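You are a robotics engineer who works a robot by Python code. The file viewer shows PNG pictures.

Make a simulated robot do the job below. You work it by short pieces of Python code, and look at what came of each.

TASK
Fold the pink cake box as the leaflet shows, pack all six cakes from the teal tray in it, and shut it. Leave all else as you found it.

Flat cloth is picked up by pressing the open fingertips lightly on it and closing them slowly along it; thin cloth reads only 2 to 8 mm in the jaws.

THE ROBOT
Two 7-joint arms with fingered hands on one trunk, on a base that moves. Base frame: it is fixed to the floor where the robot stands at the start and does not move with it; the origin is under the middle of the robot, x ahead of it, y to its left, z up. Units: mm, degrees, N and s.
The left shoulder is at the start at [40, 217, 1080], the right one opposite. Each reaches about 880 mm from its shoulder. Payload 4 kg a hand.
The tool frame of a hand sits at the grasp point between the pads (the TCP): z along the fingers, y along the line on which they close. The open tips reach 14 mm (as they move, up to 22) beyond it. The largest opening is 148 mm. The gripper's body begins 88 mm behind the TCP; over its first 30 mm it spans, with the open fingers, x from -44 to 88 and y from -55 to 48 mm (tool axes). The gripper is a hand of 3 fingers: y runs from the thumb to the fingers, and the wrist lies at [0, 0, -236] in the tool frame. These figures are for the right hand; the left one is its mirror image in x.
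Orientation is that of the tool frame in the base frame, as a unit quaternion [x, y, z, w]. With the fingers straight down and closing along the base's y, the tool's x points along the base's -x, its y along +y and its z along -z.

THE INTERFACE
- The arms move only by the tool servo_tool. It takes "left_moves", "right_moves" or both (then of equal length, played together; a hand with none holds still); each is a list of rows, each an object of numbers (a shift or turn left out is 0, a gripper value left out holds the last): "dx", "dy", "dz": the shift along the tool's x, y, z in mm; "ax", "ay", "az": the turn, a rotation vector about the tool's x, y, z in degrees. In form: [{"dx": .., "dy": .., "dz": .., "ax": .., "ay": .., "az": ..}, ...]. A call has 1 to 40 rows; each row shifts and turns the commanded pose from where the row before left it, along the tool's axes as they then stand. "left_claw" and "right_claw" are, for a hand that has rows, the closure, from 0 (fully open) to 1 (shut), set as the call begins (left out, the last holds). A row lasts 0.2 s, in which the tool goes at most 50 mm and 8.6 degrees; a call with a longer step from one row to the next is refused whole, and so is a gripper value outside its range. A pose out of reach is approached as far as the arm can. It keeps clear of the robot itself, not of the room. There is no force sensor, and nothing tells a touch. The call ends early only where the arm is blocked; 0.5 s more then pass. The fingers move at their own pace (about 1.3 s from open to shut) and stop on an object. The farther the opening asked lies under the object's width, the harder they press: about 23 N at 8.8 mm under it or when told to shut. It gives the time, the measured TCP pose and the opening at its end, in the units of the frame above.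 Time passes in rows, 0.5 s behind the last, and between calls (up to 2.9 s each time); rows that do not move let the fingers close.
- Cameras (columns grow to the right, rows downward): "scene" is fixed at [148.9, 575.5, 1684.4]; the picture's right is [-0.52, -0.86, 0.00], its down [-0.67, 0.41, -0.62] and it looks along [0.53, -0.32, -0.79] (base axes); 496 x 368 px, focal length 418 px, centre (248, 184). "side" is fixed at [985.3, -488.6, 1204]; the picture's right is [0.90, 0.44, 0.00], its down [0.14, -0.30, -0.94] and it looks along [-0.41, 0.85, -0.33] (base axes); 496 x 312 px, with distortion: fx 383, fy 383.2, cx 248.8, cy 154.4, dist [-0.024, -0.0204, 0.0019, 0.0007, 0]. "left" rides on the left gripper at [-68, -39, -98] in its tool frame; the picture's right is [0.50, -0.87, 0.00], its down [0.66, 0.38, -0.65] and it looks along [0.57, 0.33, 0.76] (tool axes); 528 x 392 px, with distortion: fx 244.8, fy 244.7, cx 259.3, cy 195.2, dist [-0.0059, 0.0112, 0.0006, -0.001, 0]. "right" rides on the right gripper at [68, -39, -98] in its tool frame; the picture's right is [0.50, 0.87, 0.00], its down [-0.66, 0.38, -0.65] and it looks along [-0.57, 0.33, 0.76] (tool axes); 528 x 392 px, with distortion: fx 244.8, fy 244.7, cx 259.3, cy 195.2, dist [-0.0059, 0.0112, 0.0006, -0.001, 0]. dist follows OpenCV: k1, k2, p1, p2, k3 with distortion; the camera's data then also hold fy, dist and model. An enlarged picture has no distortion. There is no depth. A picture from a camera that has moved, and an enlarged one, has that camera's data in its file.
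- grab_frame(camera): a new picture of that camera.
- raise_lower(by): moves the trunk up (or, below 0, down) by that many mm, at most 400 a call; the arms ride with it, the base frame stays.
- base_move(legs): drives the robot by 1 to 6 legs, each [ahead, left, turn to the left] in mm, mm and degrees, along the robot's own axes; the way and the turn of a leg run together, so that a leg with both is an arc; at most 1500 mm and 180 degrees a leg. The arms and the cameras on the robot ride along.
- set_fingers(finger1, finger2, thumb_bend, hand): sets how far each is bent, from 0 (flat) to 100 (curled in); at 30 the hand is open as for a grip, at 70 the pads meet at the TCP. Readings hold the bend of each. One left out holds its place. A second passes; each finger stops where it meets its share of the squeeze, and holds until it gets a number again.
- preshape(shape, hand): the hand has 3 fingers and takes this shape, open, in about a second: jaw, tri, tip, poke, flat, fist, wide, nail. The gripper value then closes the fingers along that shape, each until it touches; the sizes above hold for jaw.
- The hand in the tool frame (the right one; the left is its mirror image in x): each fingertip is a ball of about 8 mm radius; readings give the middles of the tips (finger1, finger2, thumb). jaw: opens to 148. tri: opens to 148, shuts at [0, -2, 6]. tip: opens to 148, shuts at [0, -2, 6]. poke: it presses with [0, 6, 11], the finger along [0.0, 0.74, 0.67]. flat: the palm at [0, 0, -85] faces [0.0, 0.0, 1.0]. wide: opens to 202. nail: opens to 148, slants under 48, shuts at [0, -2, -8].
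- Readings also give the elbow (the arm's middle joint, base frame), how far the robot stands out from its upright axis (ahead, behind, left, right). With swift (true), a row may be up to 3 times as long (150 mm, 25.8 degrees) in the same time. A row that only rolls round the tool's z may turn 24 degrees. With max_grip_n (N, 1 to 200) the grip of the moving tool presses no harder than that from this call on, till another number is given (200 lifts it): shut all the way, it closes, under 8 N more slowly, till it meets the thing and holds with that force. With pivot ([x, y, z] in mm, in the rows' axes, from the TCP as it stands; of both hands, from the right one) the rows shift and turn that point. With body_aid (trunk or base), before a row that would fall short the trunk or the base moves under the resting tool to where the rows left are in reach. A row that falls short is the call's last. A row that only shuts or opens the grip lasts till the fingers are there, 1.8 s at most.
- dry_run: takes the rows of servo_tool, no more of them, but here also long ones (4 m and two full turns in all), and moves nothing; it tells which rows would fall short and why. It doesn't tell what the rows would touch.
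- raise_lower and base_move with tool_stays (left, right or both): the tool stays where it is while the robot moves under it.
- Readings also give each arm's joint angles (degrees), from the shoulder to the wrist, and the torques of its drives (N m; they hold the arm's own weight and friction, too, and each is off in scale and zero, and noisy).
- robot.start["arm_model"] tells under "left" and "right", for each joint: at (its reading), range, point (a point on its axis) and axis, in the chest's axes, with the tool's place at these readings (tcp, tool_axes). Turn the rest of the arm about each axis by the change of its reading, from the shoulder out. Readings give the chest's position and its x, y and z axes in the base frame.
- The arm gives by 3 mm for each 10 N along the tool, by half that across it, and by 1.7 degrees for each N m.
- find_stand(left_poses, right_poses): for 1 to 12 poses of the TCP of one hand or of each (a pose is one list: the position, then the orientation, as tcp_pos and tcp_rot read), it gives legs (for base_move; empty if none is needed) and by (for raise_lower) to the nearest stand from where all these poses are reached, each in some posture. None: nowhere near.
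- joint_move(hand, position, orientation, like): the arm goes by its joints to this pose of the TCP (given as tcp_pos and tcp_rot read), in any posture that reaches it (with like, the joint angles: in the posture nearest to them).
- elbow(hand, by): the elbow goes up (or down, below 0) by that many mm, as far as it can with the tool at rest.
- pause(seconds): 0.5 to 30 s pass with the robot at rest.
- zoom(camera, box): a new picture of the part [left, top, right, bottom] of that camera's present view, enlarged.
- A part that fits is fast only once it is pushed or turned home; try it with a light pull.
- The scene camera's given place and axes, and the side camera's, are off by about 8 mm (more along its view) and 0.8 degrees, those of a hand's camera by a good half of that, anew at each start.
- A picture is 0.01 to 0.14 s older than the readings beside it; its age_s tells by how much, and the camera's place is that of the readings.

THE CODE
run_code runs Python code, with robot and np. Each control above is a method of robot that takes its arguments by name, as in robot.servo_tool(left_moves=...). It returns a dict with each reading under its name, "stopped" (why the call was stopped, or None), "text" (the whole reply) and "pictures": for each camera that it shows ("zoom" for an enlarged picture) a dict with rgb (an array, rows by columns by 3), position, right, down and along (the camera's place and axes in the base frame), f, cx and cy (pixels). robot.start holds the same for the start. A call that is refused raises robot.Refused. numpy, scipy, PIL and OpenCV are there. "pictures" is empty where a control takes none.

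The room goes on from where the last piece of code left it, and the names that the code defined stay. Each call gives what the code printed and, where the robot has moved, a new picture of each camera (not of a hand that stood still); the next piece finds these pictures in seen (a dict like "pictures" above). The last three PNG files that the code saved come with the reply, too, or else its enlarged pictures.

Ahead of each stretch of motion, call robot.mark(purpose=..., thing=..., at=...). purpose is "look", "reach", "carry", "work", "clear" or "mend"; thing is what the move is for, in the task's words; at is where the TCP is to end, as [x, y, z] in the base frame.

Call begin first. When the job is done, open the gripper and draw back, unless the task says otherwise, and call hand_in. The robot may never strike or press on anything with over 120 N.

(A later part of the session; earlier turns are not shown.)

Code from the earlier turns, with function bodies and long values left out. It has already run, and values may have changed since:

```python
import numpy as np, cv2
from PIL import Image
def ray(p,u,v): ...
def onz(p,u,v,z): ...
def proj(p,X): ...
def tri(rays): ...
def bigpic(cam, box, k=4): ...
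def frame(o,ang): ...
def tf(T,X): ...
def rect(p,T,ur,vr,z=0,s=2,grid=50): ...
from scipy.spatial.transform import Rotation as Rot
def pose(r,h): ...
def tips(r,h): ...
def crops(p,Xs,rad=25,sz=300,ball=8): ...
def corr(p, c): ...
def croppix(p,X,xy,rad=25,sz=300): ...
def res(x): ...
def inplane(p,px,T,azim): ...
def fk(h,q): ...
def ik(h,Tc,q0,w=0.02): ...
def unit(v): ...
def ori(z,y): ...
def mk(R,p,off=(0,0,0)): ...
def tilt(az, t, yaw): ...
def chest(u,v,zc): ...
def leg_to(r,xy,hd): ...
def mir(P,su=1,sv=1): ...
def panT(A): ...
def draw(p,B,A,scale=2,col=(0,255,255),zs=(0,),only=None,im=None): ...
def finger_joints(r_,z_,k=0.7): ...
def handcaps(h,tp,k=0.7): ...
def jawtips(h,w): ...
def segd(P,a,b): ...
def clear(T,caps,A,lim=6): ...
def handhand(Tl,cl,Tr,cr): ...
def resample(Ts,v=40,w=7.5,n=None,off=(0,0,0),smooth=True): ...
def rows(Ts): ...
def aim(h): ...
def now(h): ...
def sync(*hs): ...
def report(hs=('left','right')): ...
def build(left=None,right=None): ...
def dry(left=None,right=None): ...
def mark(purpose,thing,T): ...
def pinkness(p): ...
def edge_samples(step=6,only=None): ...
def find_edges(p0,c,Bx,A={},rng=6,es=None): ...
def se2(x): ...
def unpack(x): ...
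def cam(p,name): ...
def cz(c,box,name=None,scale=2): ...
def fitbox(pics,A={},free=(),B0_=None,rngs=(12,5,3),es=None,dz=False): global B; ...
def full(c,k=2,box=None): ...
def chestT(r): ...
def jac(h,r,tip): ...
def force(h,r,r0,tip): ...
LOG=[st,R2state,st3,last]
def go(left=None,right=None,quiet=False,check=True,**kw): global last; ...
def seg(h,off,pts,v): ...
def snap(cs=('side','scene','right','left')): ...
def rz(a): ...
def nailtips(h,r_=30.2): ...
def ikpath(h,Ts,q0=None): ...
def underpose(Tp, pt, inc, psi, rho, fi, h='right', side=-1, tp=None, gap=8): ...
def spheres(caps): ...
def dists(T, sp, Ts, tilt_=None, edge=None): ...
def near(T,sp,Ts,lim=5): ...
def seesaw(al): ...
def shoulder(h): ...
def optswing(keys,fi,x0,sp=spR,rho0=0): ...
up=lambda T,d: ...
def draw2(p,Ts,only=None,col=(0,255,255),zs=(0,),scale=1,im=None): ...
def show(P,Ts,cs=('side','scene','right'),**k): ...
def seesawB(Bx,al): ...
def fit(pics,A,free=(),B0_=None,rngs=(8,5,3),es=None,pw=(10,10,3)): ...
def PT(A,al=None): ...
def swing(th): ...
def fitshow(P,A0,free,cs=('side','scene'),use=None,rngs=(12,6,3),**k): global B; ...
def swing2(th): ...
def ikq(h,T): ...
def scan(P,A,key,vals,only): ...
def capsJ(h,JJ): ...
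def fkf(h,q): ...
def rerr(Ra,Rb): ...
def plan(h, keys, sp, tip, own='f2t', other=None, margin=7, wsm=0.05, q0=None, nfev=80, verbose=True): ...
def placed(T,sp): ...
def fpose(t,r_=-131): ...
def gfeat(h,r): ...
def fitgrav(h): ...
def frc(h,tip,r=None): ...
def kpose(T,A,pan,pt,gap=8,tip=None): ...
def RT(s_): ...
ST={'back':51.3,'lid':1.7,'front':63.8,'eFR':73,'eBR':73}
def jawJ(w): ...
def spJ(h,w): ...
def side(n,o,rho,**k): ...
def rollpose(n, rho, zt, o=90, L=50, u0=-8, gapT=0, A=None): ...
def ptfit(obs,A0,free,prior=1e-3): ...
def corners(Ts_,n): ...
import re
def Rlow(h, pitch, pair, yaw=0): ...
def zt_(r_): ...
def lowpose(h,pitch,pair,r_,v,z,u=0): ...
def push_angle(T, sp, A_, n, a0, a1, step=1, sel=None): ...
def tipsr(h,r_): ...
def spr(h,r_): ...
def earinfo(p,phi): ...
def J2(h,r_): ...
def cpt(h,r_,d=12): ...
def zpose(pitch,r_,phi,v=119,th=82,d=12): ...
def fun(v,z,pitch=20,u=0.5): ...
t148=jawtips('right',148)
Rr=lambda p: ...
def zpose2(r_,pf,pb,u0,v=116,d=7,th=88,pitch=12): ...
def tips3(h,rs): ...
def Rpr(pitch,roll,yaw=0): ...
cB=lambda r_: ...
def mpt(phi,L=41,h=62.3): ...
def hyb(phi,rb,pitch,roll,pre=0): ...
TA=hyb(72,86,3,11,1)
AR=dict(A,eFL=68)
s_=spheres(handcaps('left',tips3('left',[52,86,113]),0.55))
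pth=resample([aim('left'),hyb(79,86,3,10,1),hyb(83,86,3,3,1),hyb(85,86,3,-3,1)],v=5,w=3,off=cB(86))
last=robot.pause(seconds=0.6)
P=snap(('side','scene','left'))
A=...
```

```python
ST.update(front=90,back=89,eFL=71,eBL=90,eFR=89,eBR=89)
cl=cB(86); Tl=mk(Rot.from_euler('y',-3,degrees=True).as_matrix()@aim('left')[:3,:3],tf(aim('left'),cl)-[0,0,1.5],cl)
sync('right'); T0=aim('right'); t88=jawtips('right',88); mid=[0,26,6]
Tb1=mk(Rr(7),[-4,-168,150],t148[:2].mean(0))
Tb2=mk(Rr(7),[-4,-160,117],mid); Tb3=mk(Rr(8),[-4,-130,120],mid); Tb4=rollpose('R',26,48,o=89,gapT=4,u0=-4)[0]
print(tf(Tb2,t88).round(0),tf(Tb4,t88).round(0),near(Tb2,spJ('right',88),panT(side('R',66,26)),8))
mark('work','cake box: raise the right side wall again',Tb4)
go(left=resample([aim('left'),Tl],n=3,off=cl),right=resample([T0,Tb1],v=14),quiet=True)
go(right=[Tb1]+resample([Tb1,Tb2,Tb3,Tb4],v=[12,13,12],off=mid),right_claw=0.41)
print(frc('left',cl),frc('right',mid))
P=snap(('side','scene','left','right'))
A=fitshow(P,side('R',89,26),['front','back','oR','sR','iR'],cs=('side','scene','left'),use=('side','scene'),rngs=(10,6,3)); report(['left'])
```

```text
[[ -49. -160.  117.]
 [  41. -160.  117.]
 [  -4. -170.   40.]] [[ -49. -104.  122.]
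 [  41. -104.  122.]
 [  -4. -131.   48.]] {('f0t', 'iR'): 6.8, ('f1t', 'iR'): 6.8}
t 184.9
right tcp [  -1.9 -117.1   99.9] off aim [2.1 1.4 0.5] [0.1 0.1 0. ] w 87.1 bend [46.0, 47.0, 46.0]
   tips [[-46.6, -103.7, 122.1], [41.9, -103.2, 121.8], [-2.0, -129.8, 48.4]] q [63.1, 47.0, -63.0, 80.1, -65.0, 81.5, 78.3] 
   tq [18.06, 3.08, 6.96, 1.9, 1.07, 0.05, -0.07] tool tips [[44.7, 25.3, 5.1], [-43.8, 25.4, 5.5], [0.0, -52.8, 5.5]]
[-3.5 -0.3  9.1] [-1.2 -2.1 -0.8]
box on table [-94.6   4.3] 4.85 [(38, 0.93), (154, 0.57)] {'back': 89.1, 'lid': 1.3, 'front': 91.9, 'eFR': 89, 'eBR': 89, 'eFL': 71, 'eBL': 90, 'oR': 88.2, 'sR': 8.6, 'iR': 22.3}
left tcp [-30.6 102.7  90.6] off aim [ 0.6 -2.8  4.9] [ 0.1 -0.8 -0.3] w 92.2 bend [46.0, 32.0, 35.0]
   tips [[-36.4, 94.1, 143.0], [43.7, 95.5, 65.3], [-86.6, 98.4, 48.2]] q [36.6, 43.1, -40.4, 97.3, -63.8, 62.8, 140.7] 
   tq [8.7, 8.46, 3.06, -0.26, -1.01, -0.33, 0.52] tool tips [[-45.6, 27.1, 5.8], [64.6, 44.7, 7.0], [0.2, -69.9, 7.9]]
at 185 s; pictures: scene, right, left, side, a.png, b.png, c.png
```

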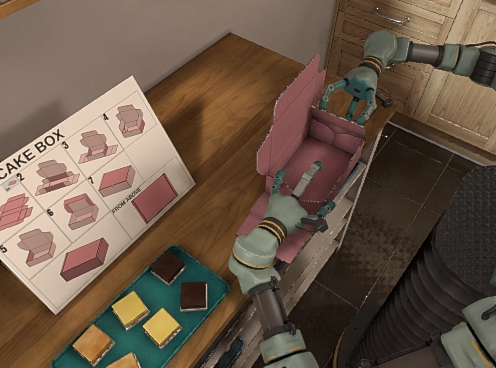

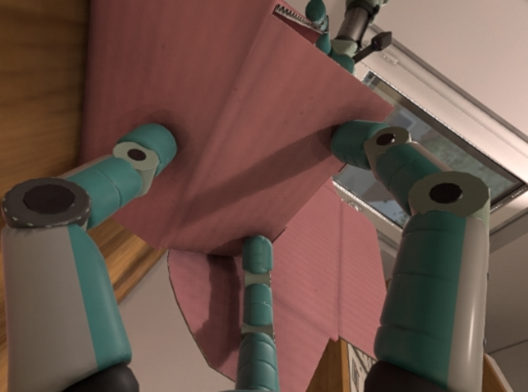

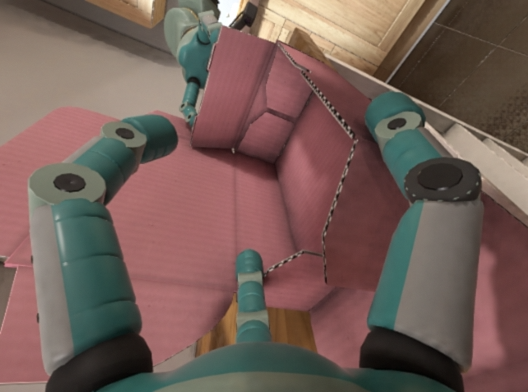

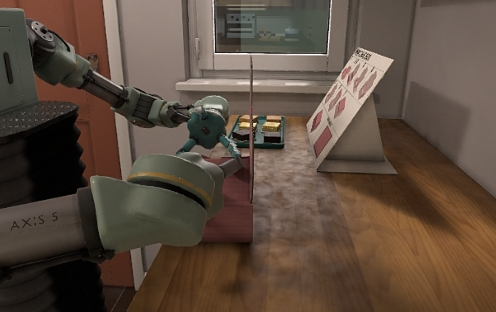

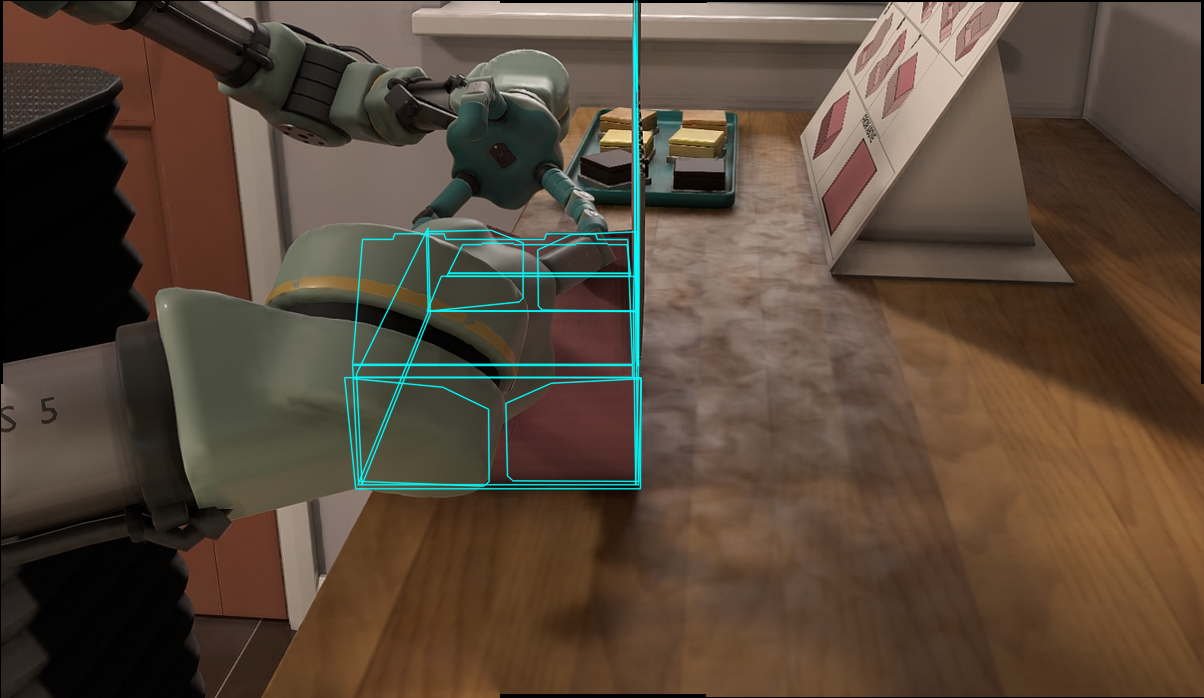

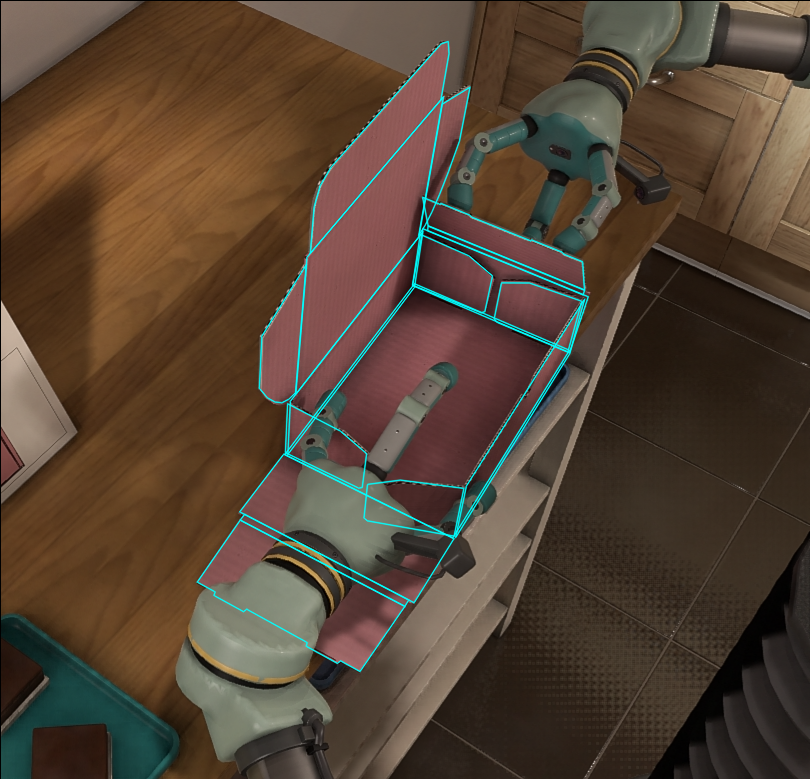

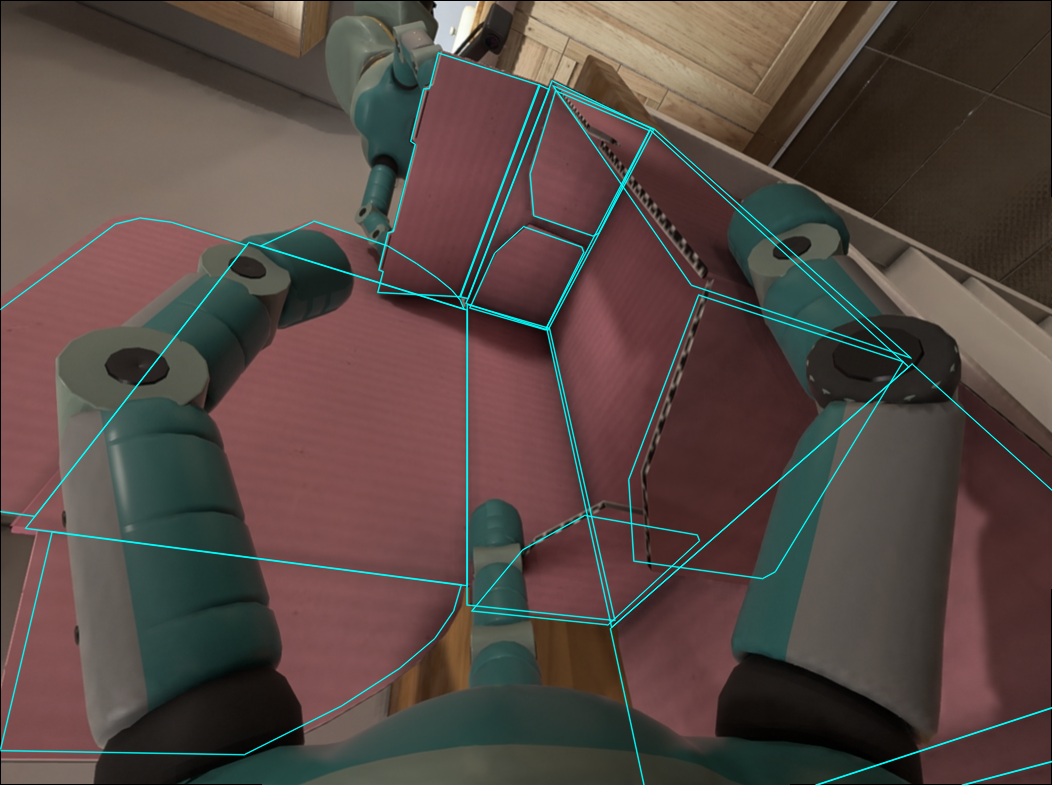

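```python
sync('right')
K=[(45,48,3),(68,46,2),(90,38,1),(108,22,1)]
Ts=[rollpose('R',r,z,gapT=g,u0=-4)[0] for r,z,g in K]; print([round(rollpose('R',r,z,gapT=g,u0=-4)[1]) for r,z,g in K])
Ts=Ts[:3]+[rollpose('R',105,26,gapT=2,u0=-4,L=52)[0]]; print(rollpose('R',105,26,gapT=2,u0=-4,L=52)[1])
path=resample([aim('right')]+Ts,v=12,w=5,off=[0,25,6]); print(ikpath('right',path)[-1])
mark('work','cake box: roll the right inner wall over the ears',Ts[-1])
go(right=path)
print(frc('left',cl),frc('right',mid))
P=snap(('side','scene','left','right'))
A=fitshow(P,side('R',90,103,sR=58,iR=45),['front','back','oR','sR','iR'],cs=('side','scene','left'),use=('side','scene'),rngs=(8,5,3)); report(['left'])
```

```text
[90, 89, 88, 89]
90.85445499150693
[ 83.  38. -84.  91. -98.  84. 110.   0.]
t 187.4
right tcp [ -3.7 -85.8  56.9] off aim [ 0.3 -1.  -1.1] [ 0.2 -0.2  0. ] w 87.8 bend [46.0, 46.0, 46.0]
   tips [[-48.8, -60.1, 64.7], [41.8, -60.5, 64.7], [-3.5, -128.6, 25.5]] q [83.4, 39.5, -83.6, 92.0, -98.0, 83.3, 110.2] 
   tq [17.38, 0.38, 5.74, -0.05, 0.21, -0.1, -0.11] tool tips [[45.1, 26.2, 6.1], [-45.5, 25.6, 6.2], [0.0, -52.8, 5.5]]
[-3.3  0.   8.6] [-1.  -1.   3.1]
box on table [-94.1   4.9] 4.77 [(36, 0.91), (115, 0.48)] {'back': 89.2, 'lid': 1.3, 'front': 91.2, 'eFR': 89, 'eBR': 89, 'eFL': 71, 'eBL': 90, 'oR': 105.9, 'sR': 49.7, 'iR': 45.0}
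left tcp [-31.2 102.5  90.6] off aim [ 0.7 -2.4  4.9] [ 0.2 -0.9 -0.4] w 92.2 bend [46.0, 32.0, 35.0]
   tips [[-37.1, 93.9, 142.9], [43.2, 95.2, 65.4], [-87.1, 98.3, 48.1]] q [36.6, 43.0, -40.4, 97.3, -63.8, 62.8, 140.7] 
   tq [8.74, 8.13, 3.36, -0.02, -0.87, -0.33, 0.52] tool tips [[-45.6, 27.1, 5.8], [64.6, 44.7, 7.0], [0.2, -69.9, 7.9]]
at 187 s; pictures: scene, right, side, a.png, b.png, c.png
```

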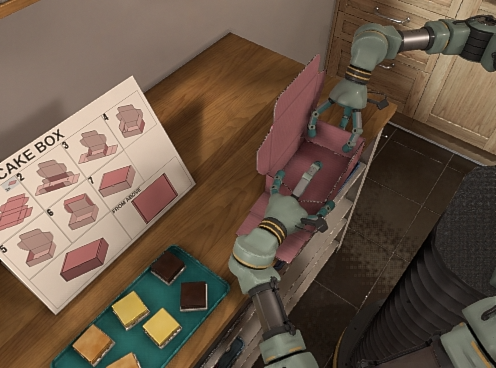

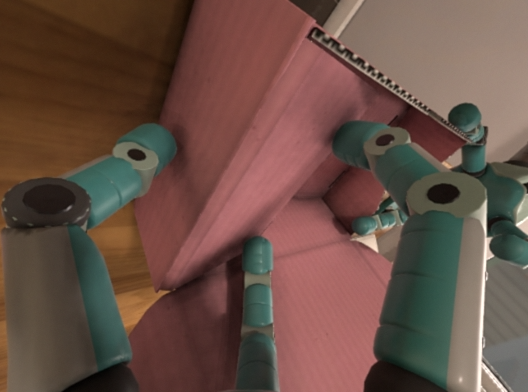

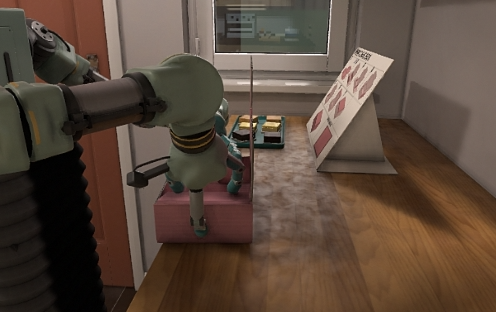

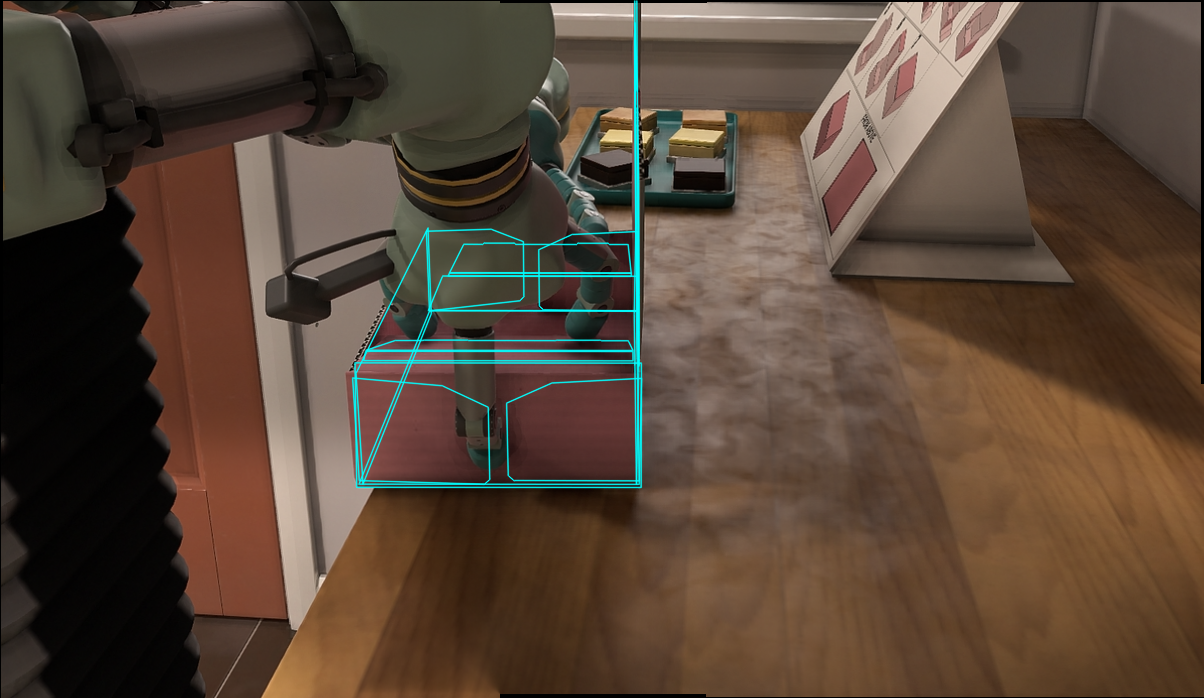

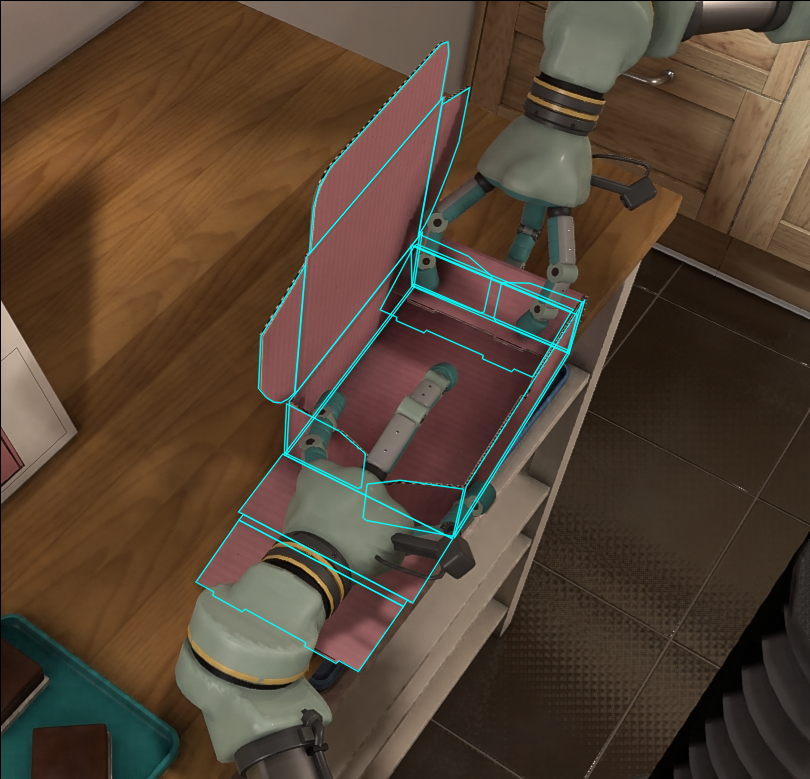

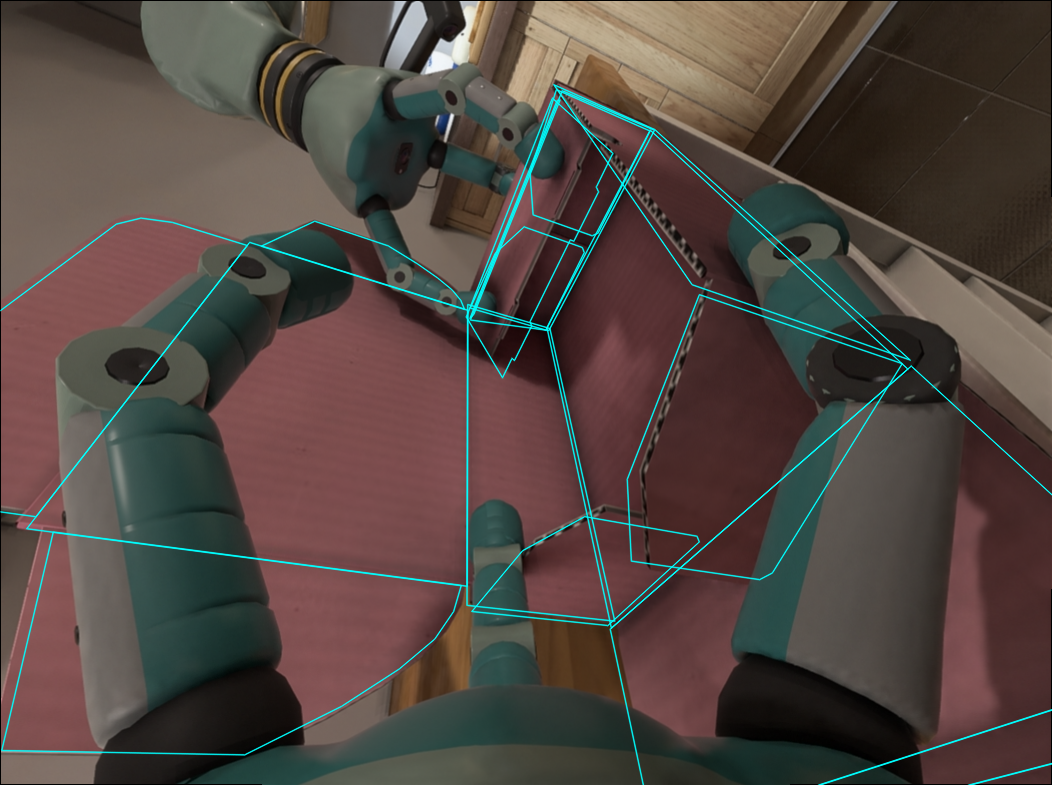

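```python
A=fitshow(P,side('R',91,103,sR=58,iR=45),['front','back','sR','iR'],cs=(),use=('side','scene'),rngs=(8,5,3))
K=[(128,26,1.5),(150,24,1),(166,21,0.5)]
mark('work','cake box: roll the right inner wall down',rollpose('R',180,19,u0=-2)[0])
for rho,zt,g in K:
    T,w=rollpose('R',rho,zt,gapT=g,u0=-3); print(rho,round(w))
    go(right=resample([aim('right'),T],v=20,w=7.5,n=2,off=[0,15,6]),right_claw=round(1-w/148,3),quiet=True)
    print('  ',tf(now('right'),last['right_fingertips']).round(0).tolist(),frc('right',[0,0,6]),frc('left',cl))
P=snap(('side','scene','left','right'))
A=fitshow(P,side('R',90,164),['front','back','iR'],cs=('side','scene','left'),use=('side','scene'),rngs=(8,5,3)); report()
```

```text
box on table [-94.3   5. ] 4.75 [(38, 0.85), (114, 0.55)] {'back': 89.2, 'lid': 1.3, 'front': 91.5, 'eFR': 89, 'eBR': 89, 'eFL': 71, 'eBL': 90, 'oR': 91, 'sR': 58.3, 'iR': 47.0}
128 71
   [[-28.0, -73.0, 46.0], [24.0, -73.0, 46.0], [-2.0, -126.0, 27.0]] [-0.3 -2.3 -0.5] [-0.8 -0.6  8.3]
150 51
   [[-35.0, -74.0, 28.0], [28.0, -75.0, 28.0], [-3.0, -126.0, 22.0]] [0.1 1.4 0.7] [ 0.8 -1.   8.2]
166 34
   [[-17.0, -92.0, 23.0], [12.0, -93.0, 24.0], [-2.0, -123.0, 23.0]] [ 0.1  0.9 -0.7] [ 0.8 -0.3  8.3]
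box on table [-93.7  12.2] 3.49 [(33, 1.37), (101, 0.7)] {'back': 89.6, 'lid': 1.3, 'front': 92.6, 'eFR': 89, 'eBR': 89, 'eFL': 71, 'eBL': 90, 'oR': 90, 'sR': 82.0, 'iR': 84.8}
left tcp [-34.4  95.6  89.5] off aim [ 0.7 -1.3  3.8] [ 0.  -1.4  0. ] w 89.6 bend [46.0, 31.0, 36.0]
   tips [[-40.5, 87.0, 141.8], [42.5, 91.7, 66.3], [-86.8, 88.4, 48.8]] q [36.5, 43.1, -40.3, 97.4, -63.9, 62.6, 140.4] 
   tq [7.84, 7.72, 2.67, 1.23, -0.52, 0.5, 0.65] tool tips [[-45.6, 27.1, 5.8], [64.9, 47.2, 5.7], [0.2, -66.1, 9.0]]
right tcp [  -1.5 -108.8   26.5] off aim [ 0.4 -0.2 -0.5] [ 0.2 -0.4 -0.5] w 33.0 bend [67.0, 67.0, 61.0]
   tips [[-15.6, -99.9, 23.2], [12.7, -99.5, 24.4], [-0.5, -130.3, 22.5]] q [94.2, 27.2, -100.8, 92.3, -116.2, 96.5, 121.0] 
   tq [19.85, 0.25, 6.27, -0.96, 0.13, 0.28, -0.09] tool tips [[14.0, 9.0, 3.3], [-14.3, 9.0, 2.3], [-0.7, -21.6, 3.9]]
at 191 s; pictures: scene, right, side, a.png, b.png, c.png
```

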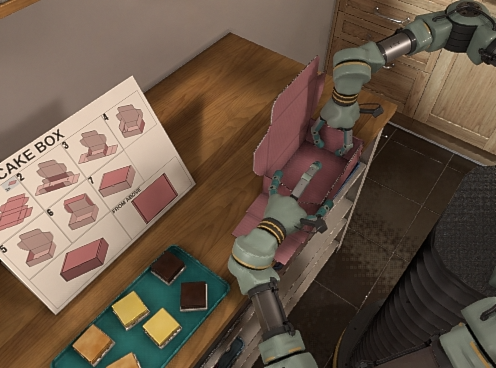

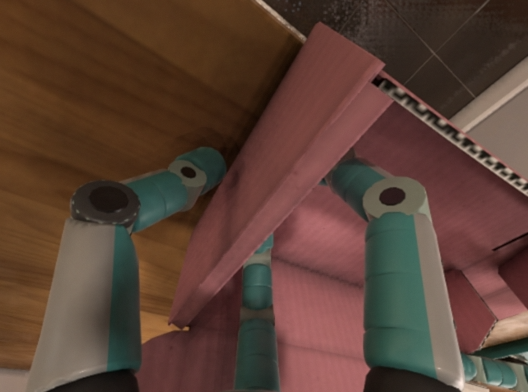

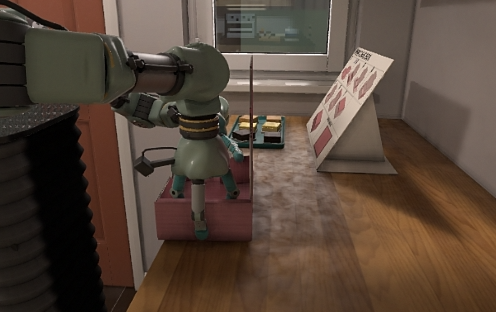

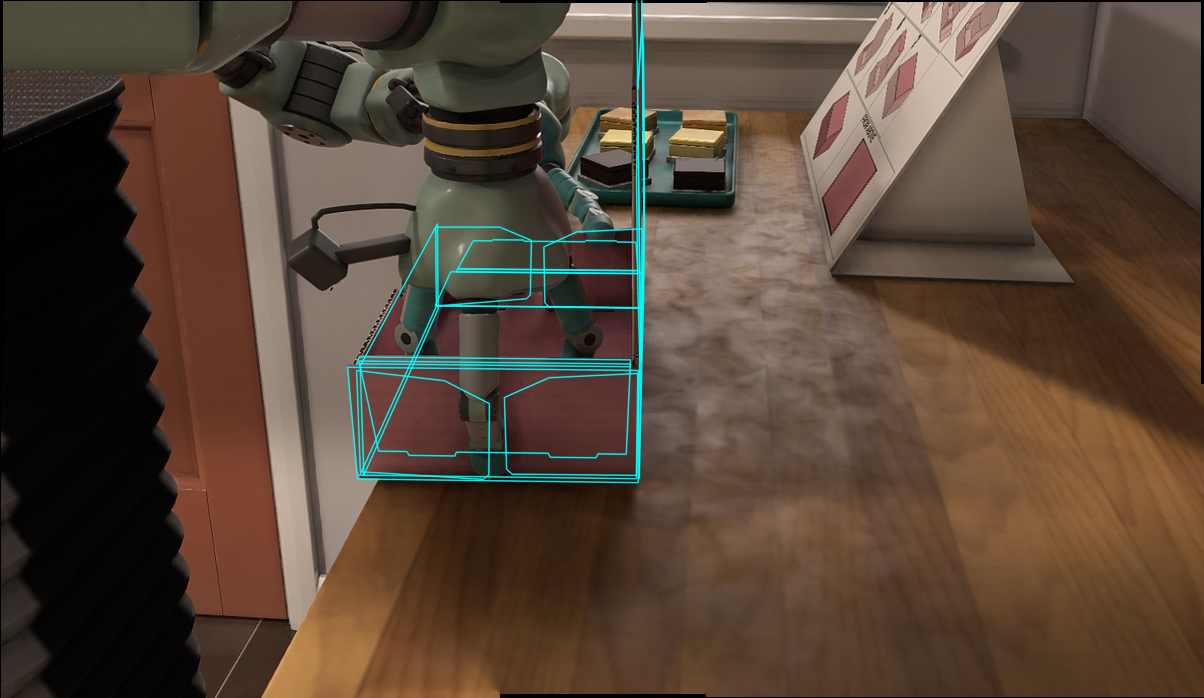

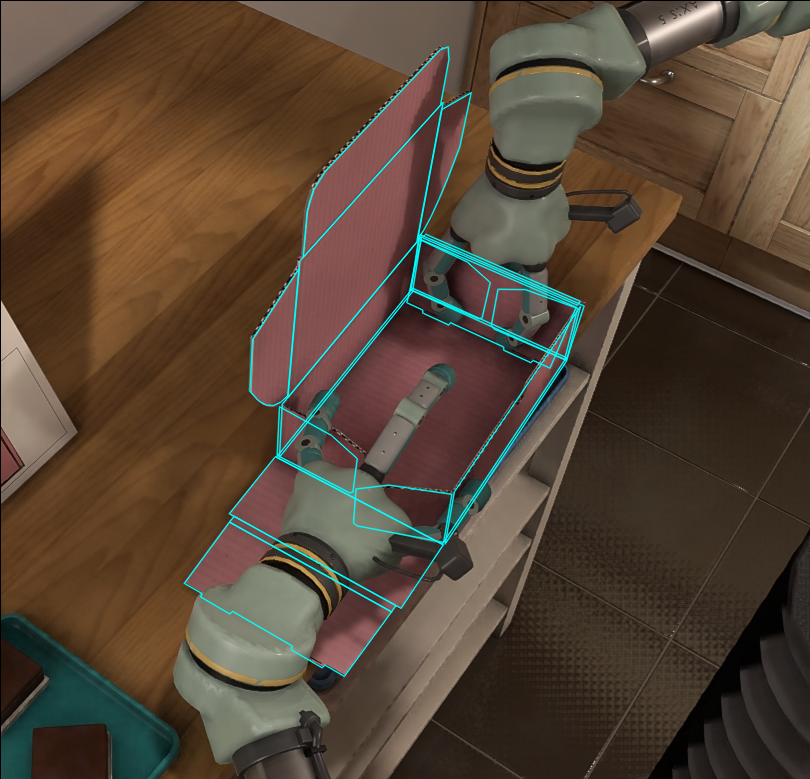

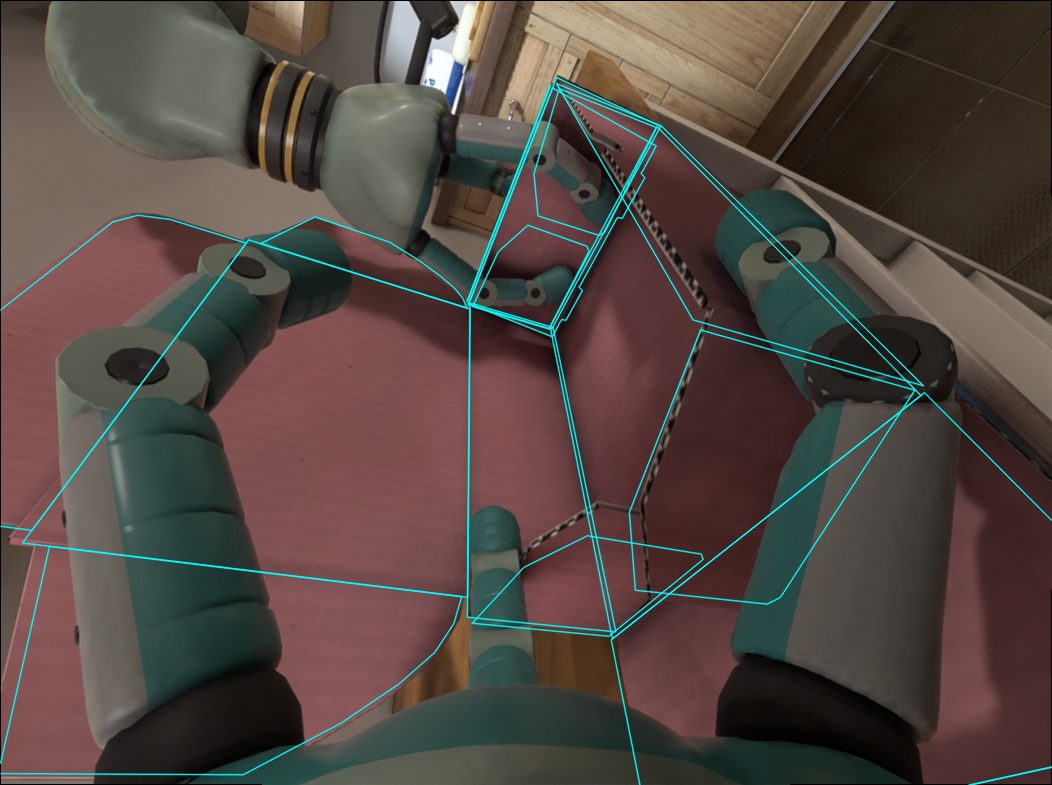

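```python
for r in LOG[-3:]: print([l for l in r['text'].split('\n') if not re.match(r'(left|right)_|chest|robot x|stands|trunk|t:',l)], r['right_width'], r['right_bend'])
A=side('R',90,180,front=91,back=89.5)
c1=cz('scene',[295,110,375,170]); c2=cz('left',[220,30,350,180]); c3=cz('right',[140,10,420,340])
for n,c in zip('abc',(c1,c2,c3)): Image.fromarray(cv2.resize(c['rgb'].astype(np.uint8),None,fx=2,fy=2,interpolation=cv2.INTER_CUBIC)).save(n+'.png')
```

```text
["right joints allow a turn about the tool's z of: [60.0, -290.0]"] 61.8 [59.0, 59.0, 51.0]
["right joints allow a turn about the tool's z of: [80.0, -290.0]"] 52.3 [55.0, 55.0, 56.0]
["right joints allow a turn about the tool's z of: [80.0, -290.0]"] 33.0 [67.0, 67.0, 61.0]
at 191 s; pictures: a.png, b.png, c.png
```

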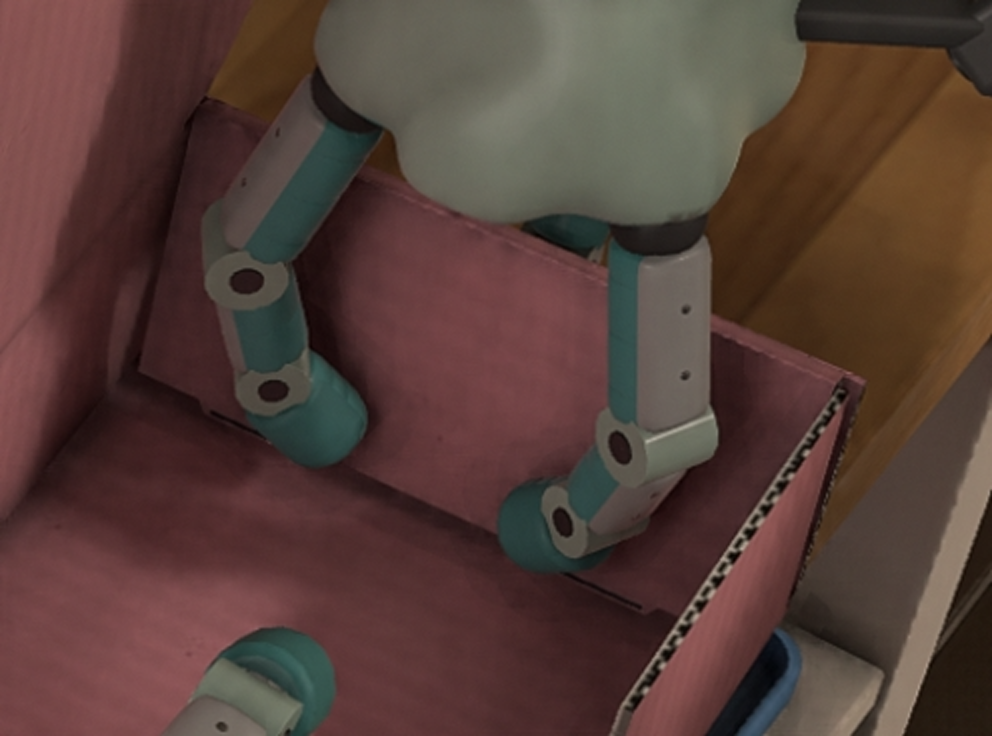

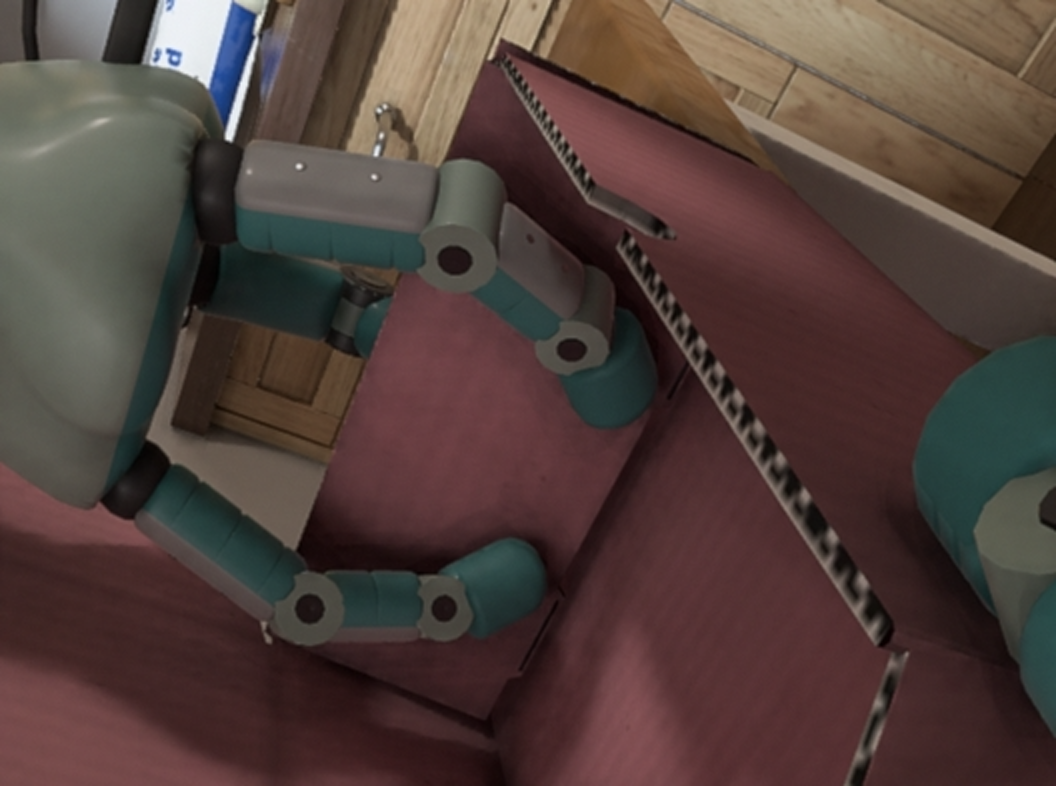

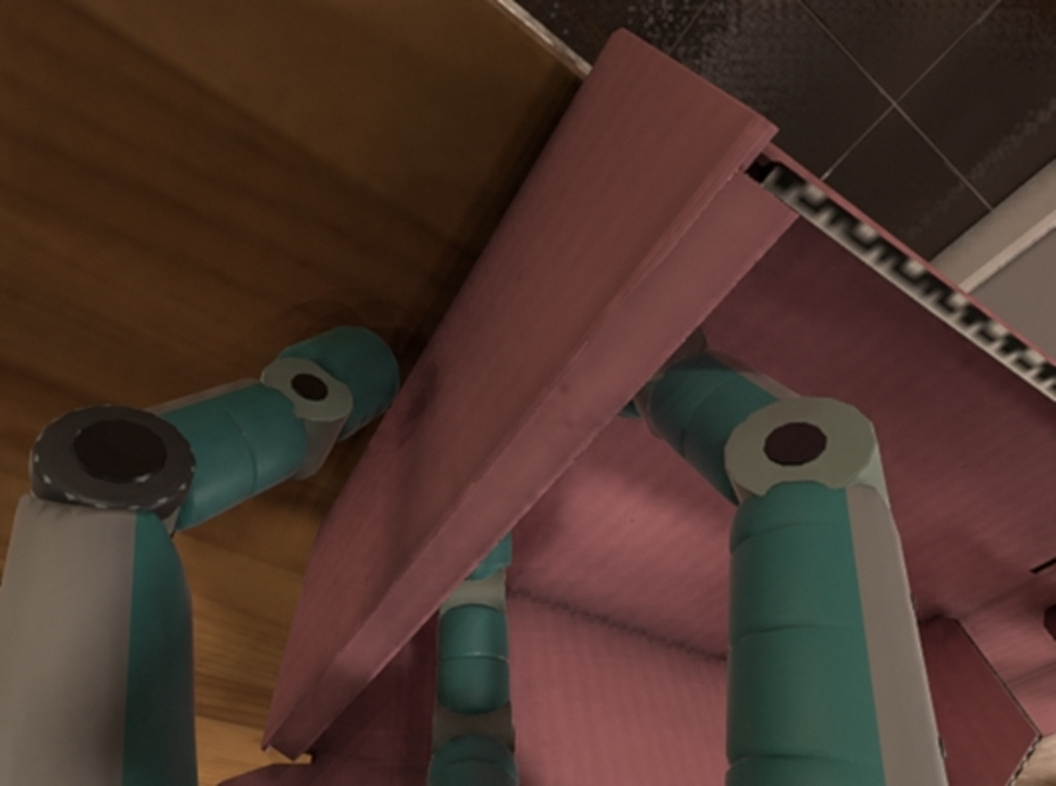

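```python
sync('right'); T0=aim('right')
Tq=mk(ori([0,-0.05,-1],[0,1,0]),[-1,-109.3,22])
mark('work','cake box: press the right tabs into their slots',up(Tq,[0,0,-5]))
go(right=resample([T0,Tq],n=2),quiet=True)
go(right=[Tq]*5+resample([Tq,up(Tq,[0,0,-5])],n=3)[1:],right_claw=1.0)
print(frc('right',[0,0,6]),frc('left',cl),[l for l in last['text'].split('\n') if not re.match(r'(left|right)_|chest|robot x|stands|trunk|t:',l)])
c1=cz('scene',[295,110,375,170]); c2=cz('left',[220,30,350,180]); c3=cz('side',[140,160,270,250])
for n,c in zip('abc',(c1,c2,c3)): Image.fromarray(cv2.resize(c['rgb'].astype(np.uint8),None,fx=2,fy=2,interpolation=cv2.INTER_CUBIC)).save(n+'.png')
```

```text
t 194.7
right tcp [  -2.4 -108.4   18.3] off aim [-1.4  0.9  1.3] [-0.3  0.1  0.7] w 12.2 bend [71.0, 71.0, 64.0]
   tips [[-7.3, -106.0, 13.3], [2.9, -105.3, 12.9], [-2.0, -125.6, 14.4]] q [94.4, 24.9, -102.8, 90.8, -117.5, 98.1, 121.6] 
   tq [17.48, 0.6, 6.14, -0.9, 0.26, -0.04, -0.17] tool tips [[4.8, 2.8, 4.9], [-5.4, 3.4, 5.2], [-0.2, -16.9, 4.9]]
[-0.6 -0.3  3.1] [0.3 0.3 8.3] ["right joints allow a turn about the tool's z of: [80.0, -290.0]"]
at 195 s; pictures: scene, right, side, a.png, b.png, c.png
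```

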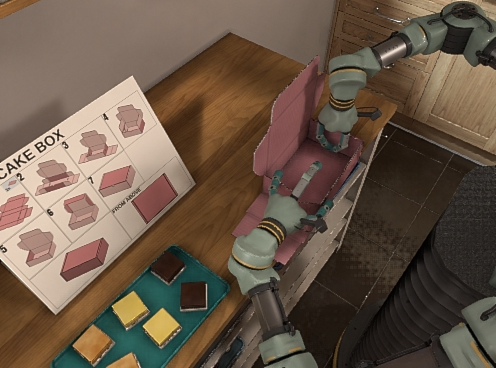

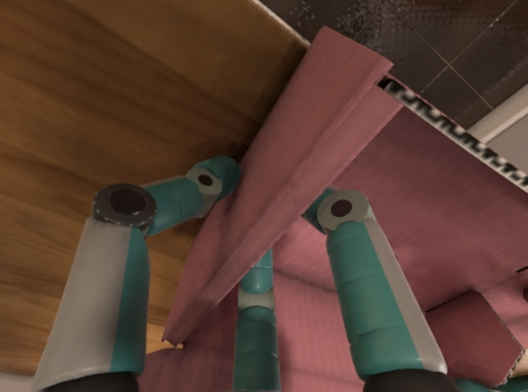

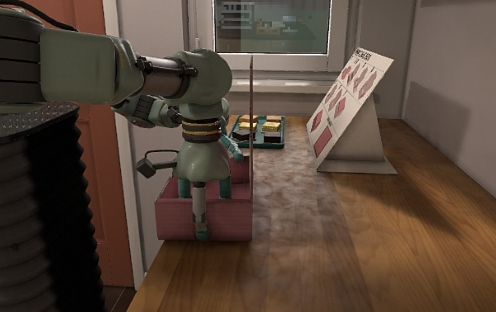

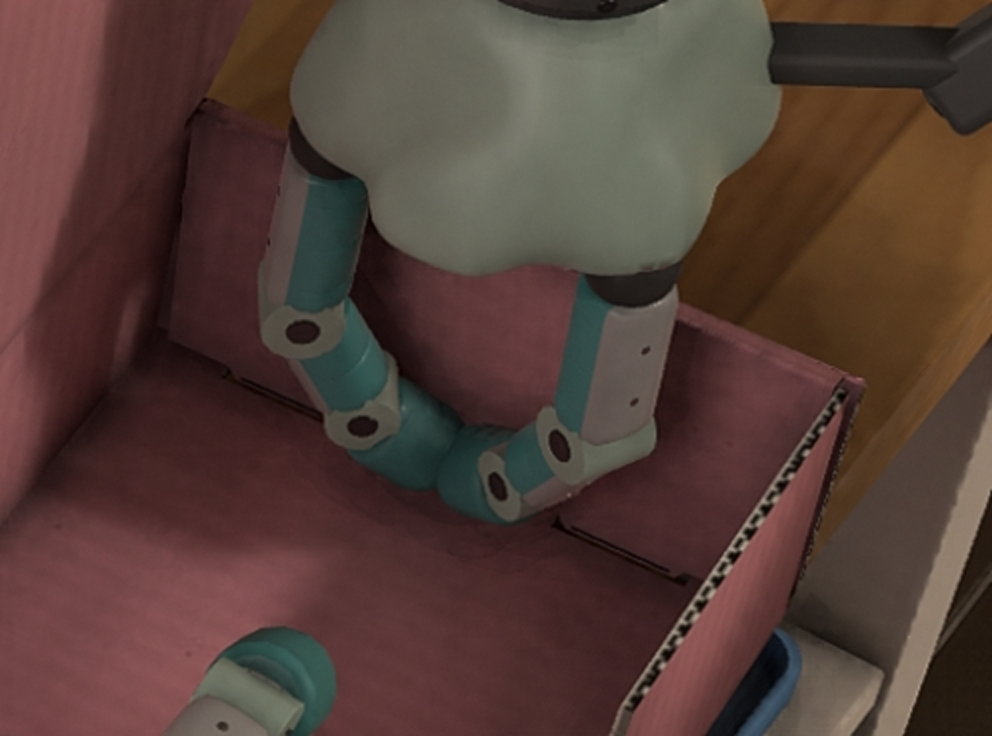

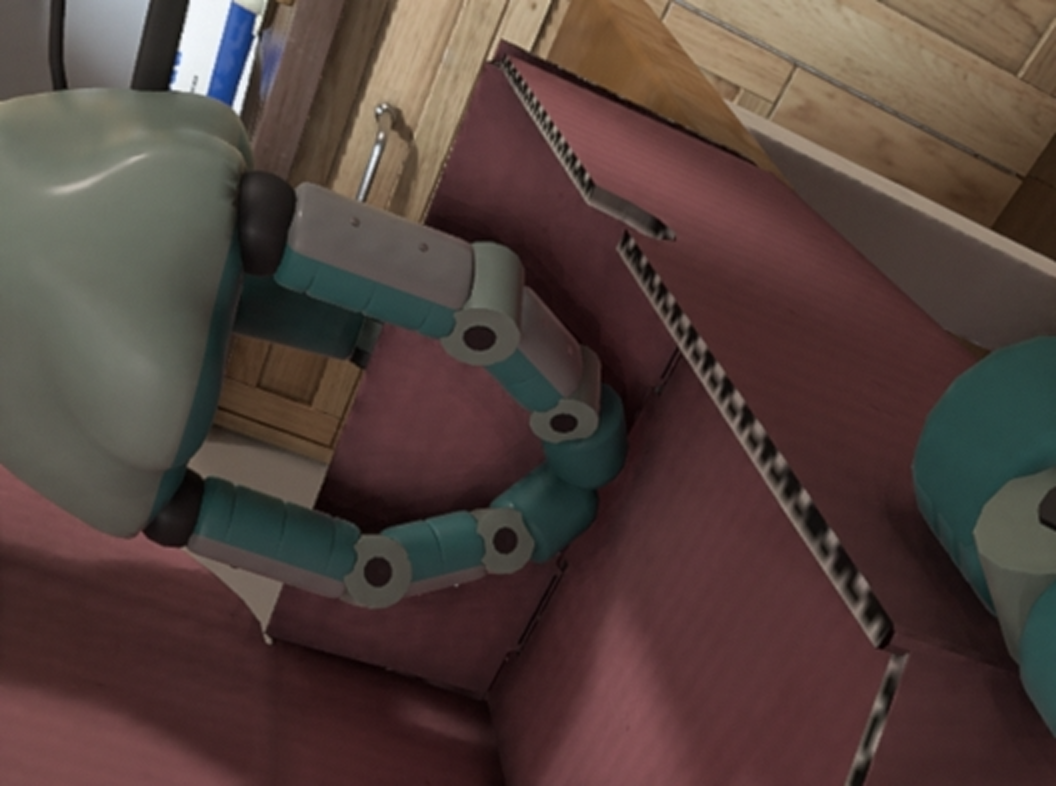

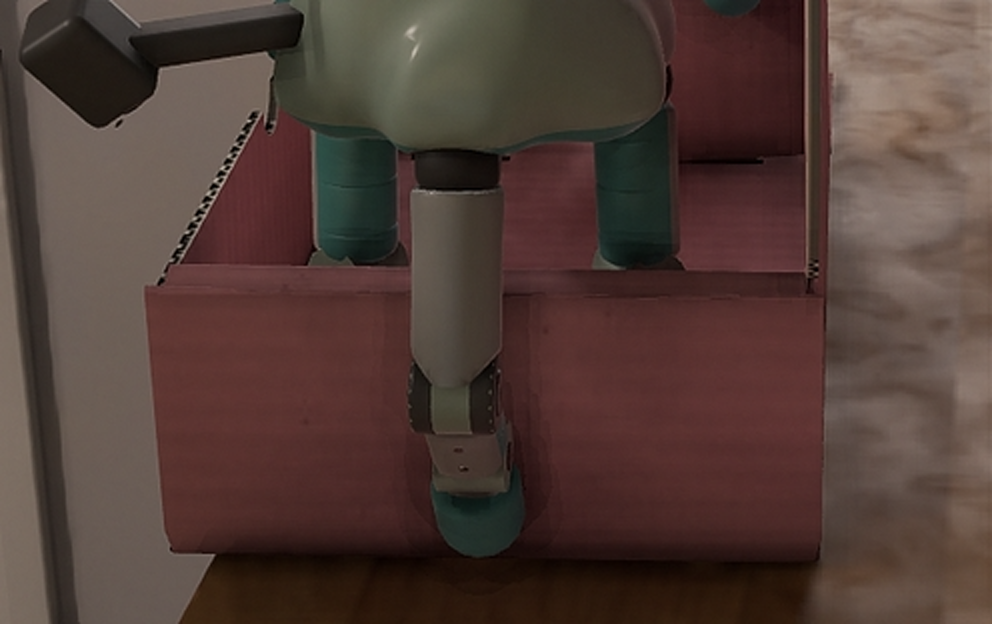

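```python
T0=aim('right'); go(right=resample([T0,up(T0,[0,0,-6])],n=3)); print(frc('right',[0,0,6]))
c1=cz('scene',[305,125,360,166])
T1=up(T0,[0,3,0]); go(right=resample([aim('right'),T1],n=3)+[T1]*2,right_claw=0.70)
c2=cz('scene',[305,125,360,166]); c3=cz('left',[250,70,330,170])
for n,c in zip('abc',(c1,c2,c3)): Image.fromarray(cv2.resize(c['rgb'].astype(np.uint8),None,fx=2,fy=2,interpolation=cv2.INTER_CUBIC)).save(n+'.png')
```

```text
t 195.9
right tcp [  -1.5 -108.3   17.7] off aim [-0.5  1.   6.7] [-0.2 -0.   0.3] w 12.3 bend [71.0, 71.0, 64.0]
   tips [[-6.3, -105.8, 12.7], [3.9, -105.2, 12.3], [-1.9, -124.7, 15.5]] q [94.2, 24.9, -102.8, 90.6, -117.6, 98.0, 121.6] 
   tq [13.27, -0.88, 3.17, -1.0, 0.1, -0.47, -0.14] tool tips [[4.8, 2.8, 4.9], [-5.4, 3.4, 5.2], [0.5, -16.3, 3.1]]
[-2.2 -1.8 13.7]
t 198.4
right tcp [  -1.9 -107.3   16.5] off aim [-0.9 -1.  -0.5] [-0.2  0.3  0.5] w 43.1 bend [59.0, 58.0, 58.0]
   tips [[-27.9, -93.0, 10.2], [23.6, -91.9, 9.6], [-2.2, -137.8, 12.0]] q [94.2, 24.8, -102.8, 90.8, -117.6, 98.0, 121.7] 
   tq [19.94, 0.97, 6.25, -1.53, 0.13, 0.24, -0.22] tool tips [[25.8, 14.9, 5.7], [-25.7, 15.5, 5.9], [0.5, -30.2, 6.2]]
at 198 s; pictures: scene, right, side, a.png, b.png, c.png
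```

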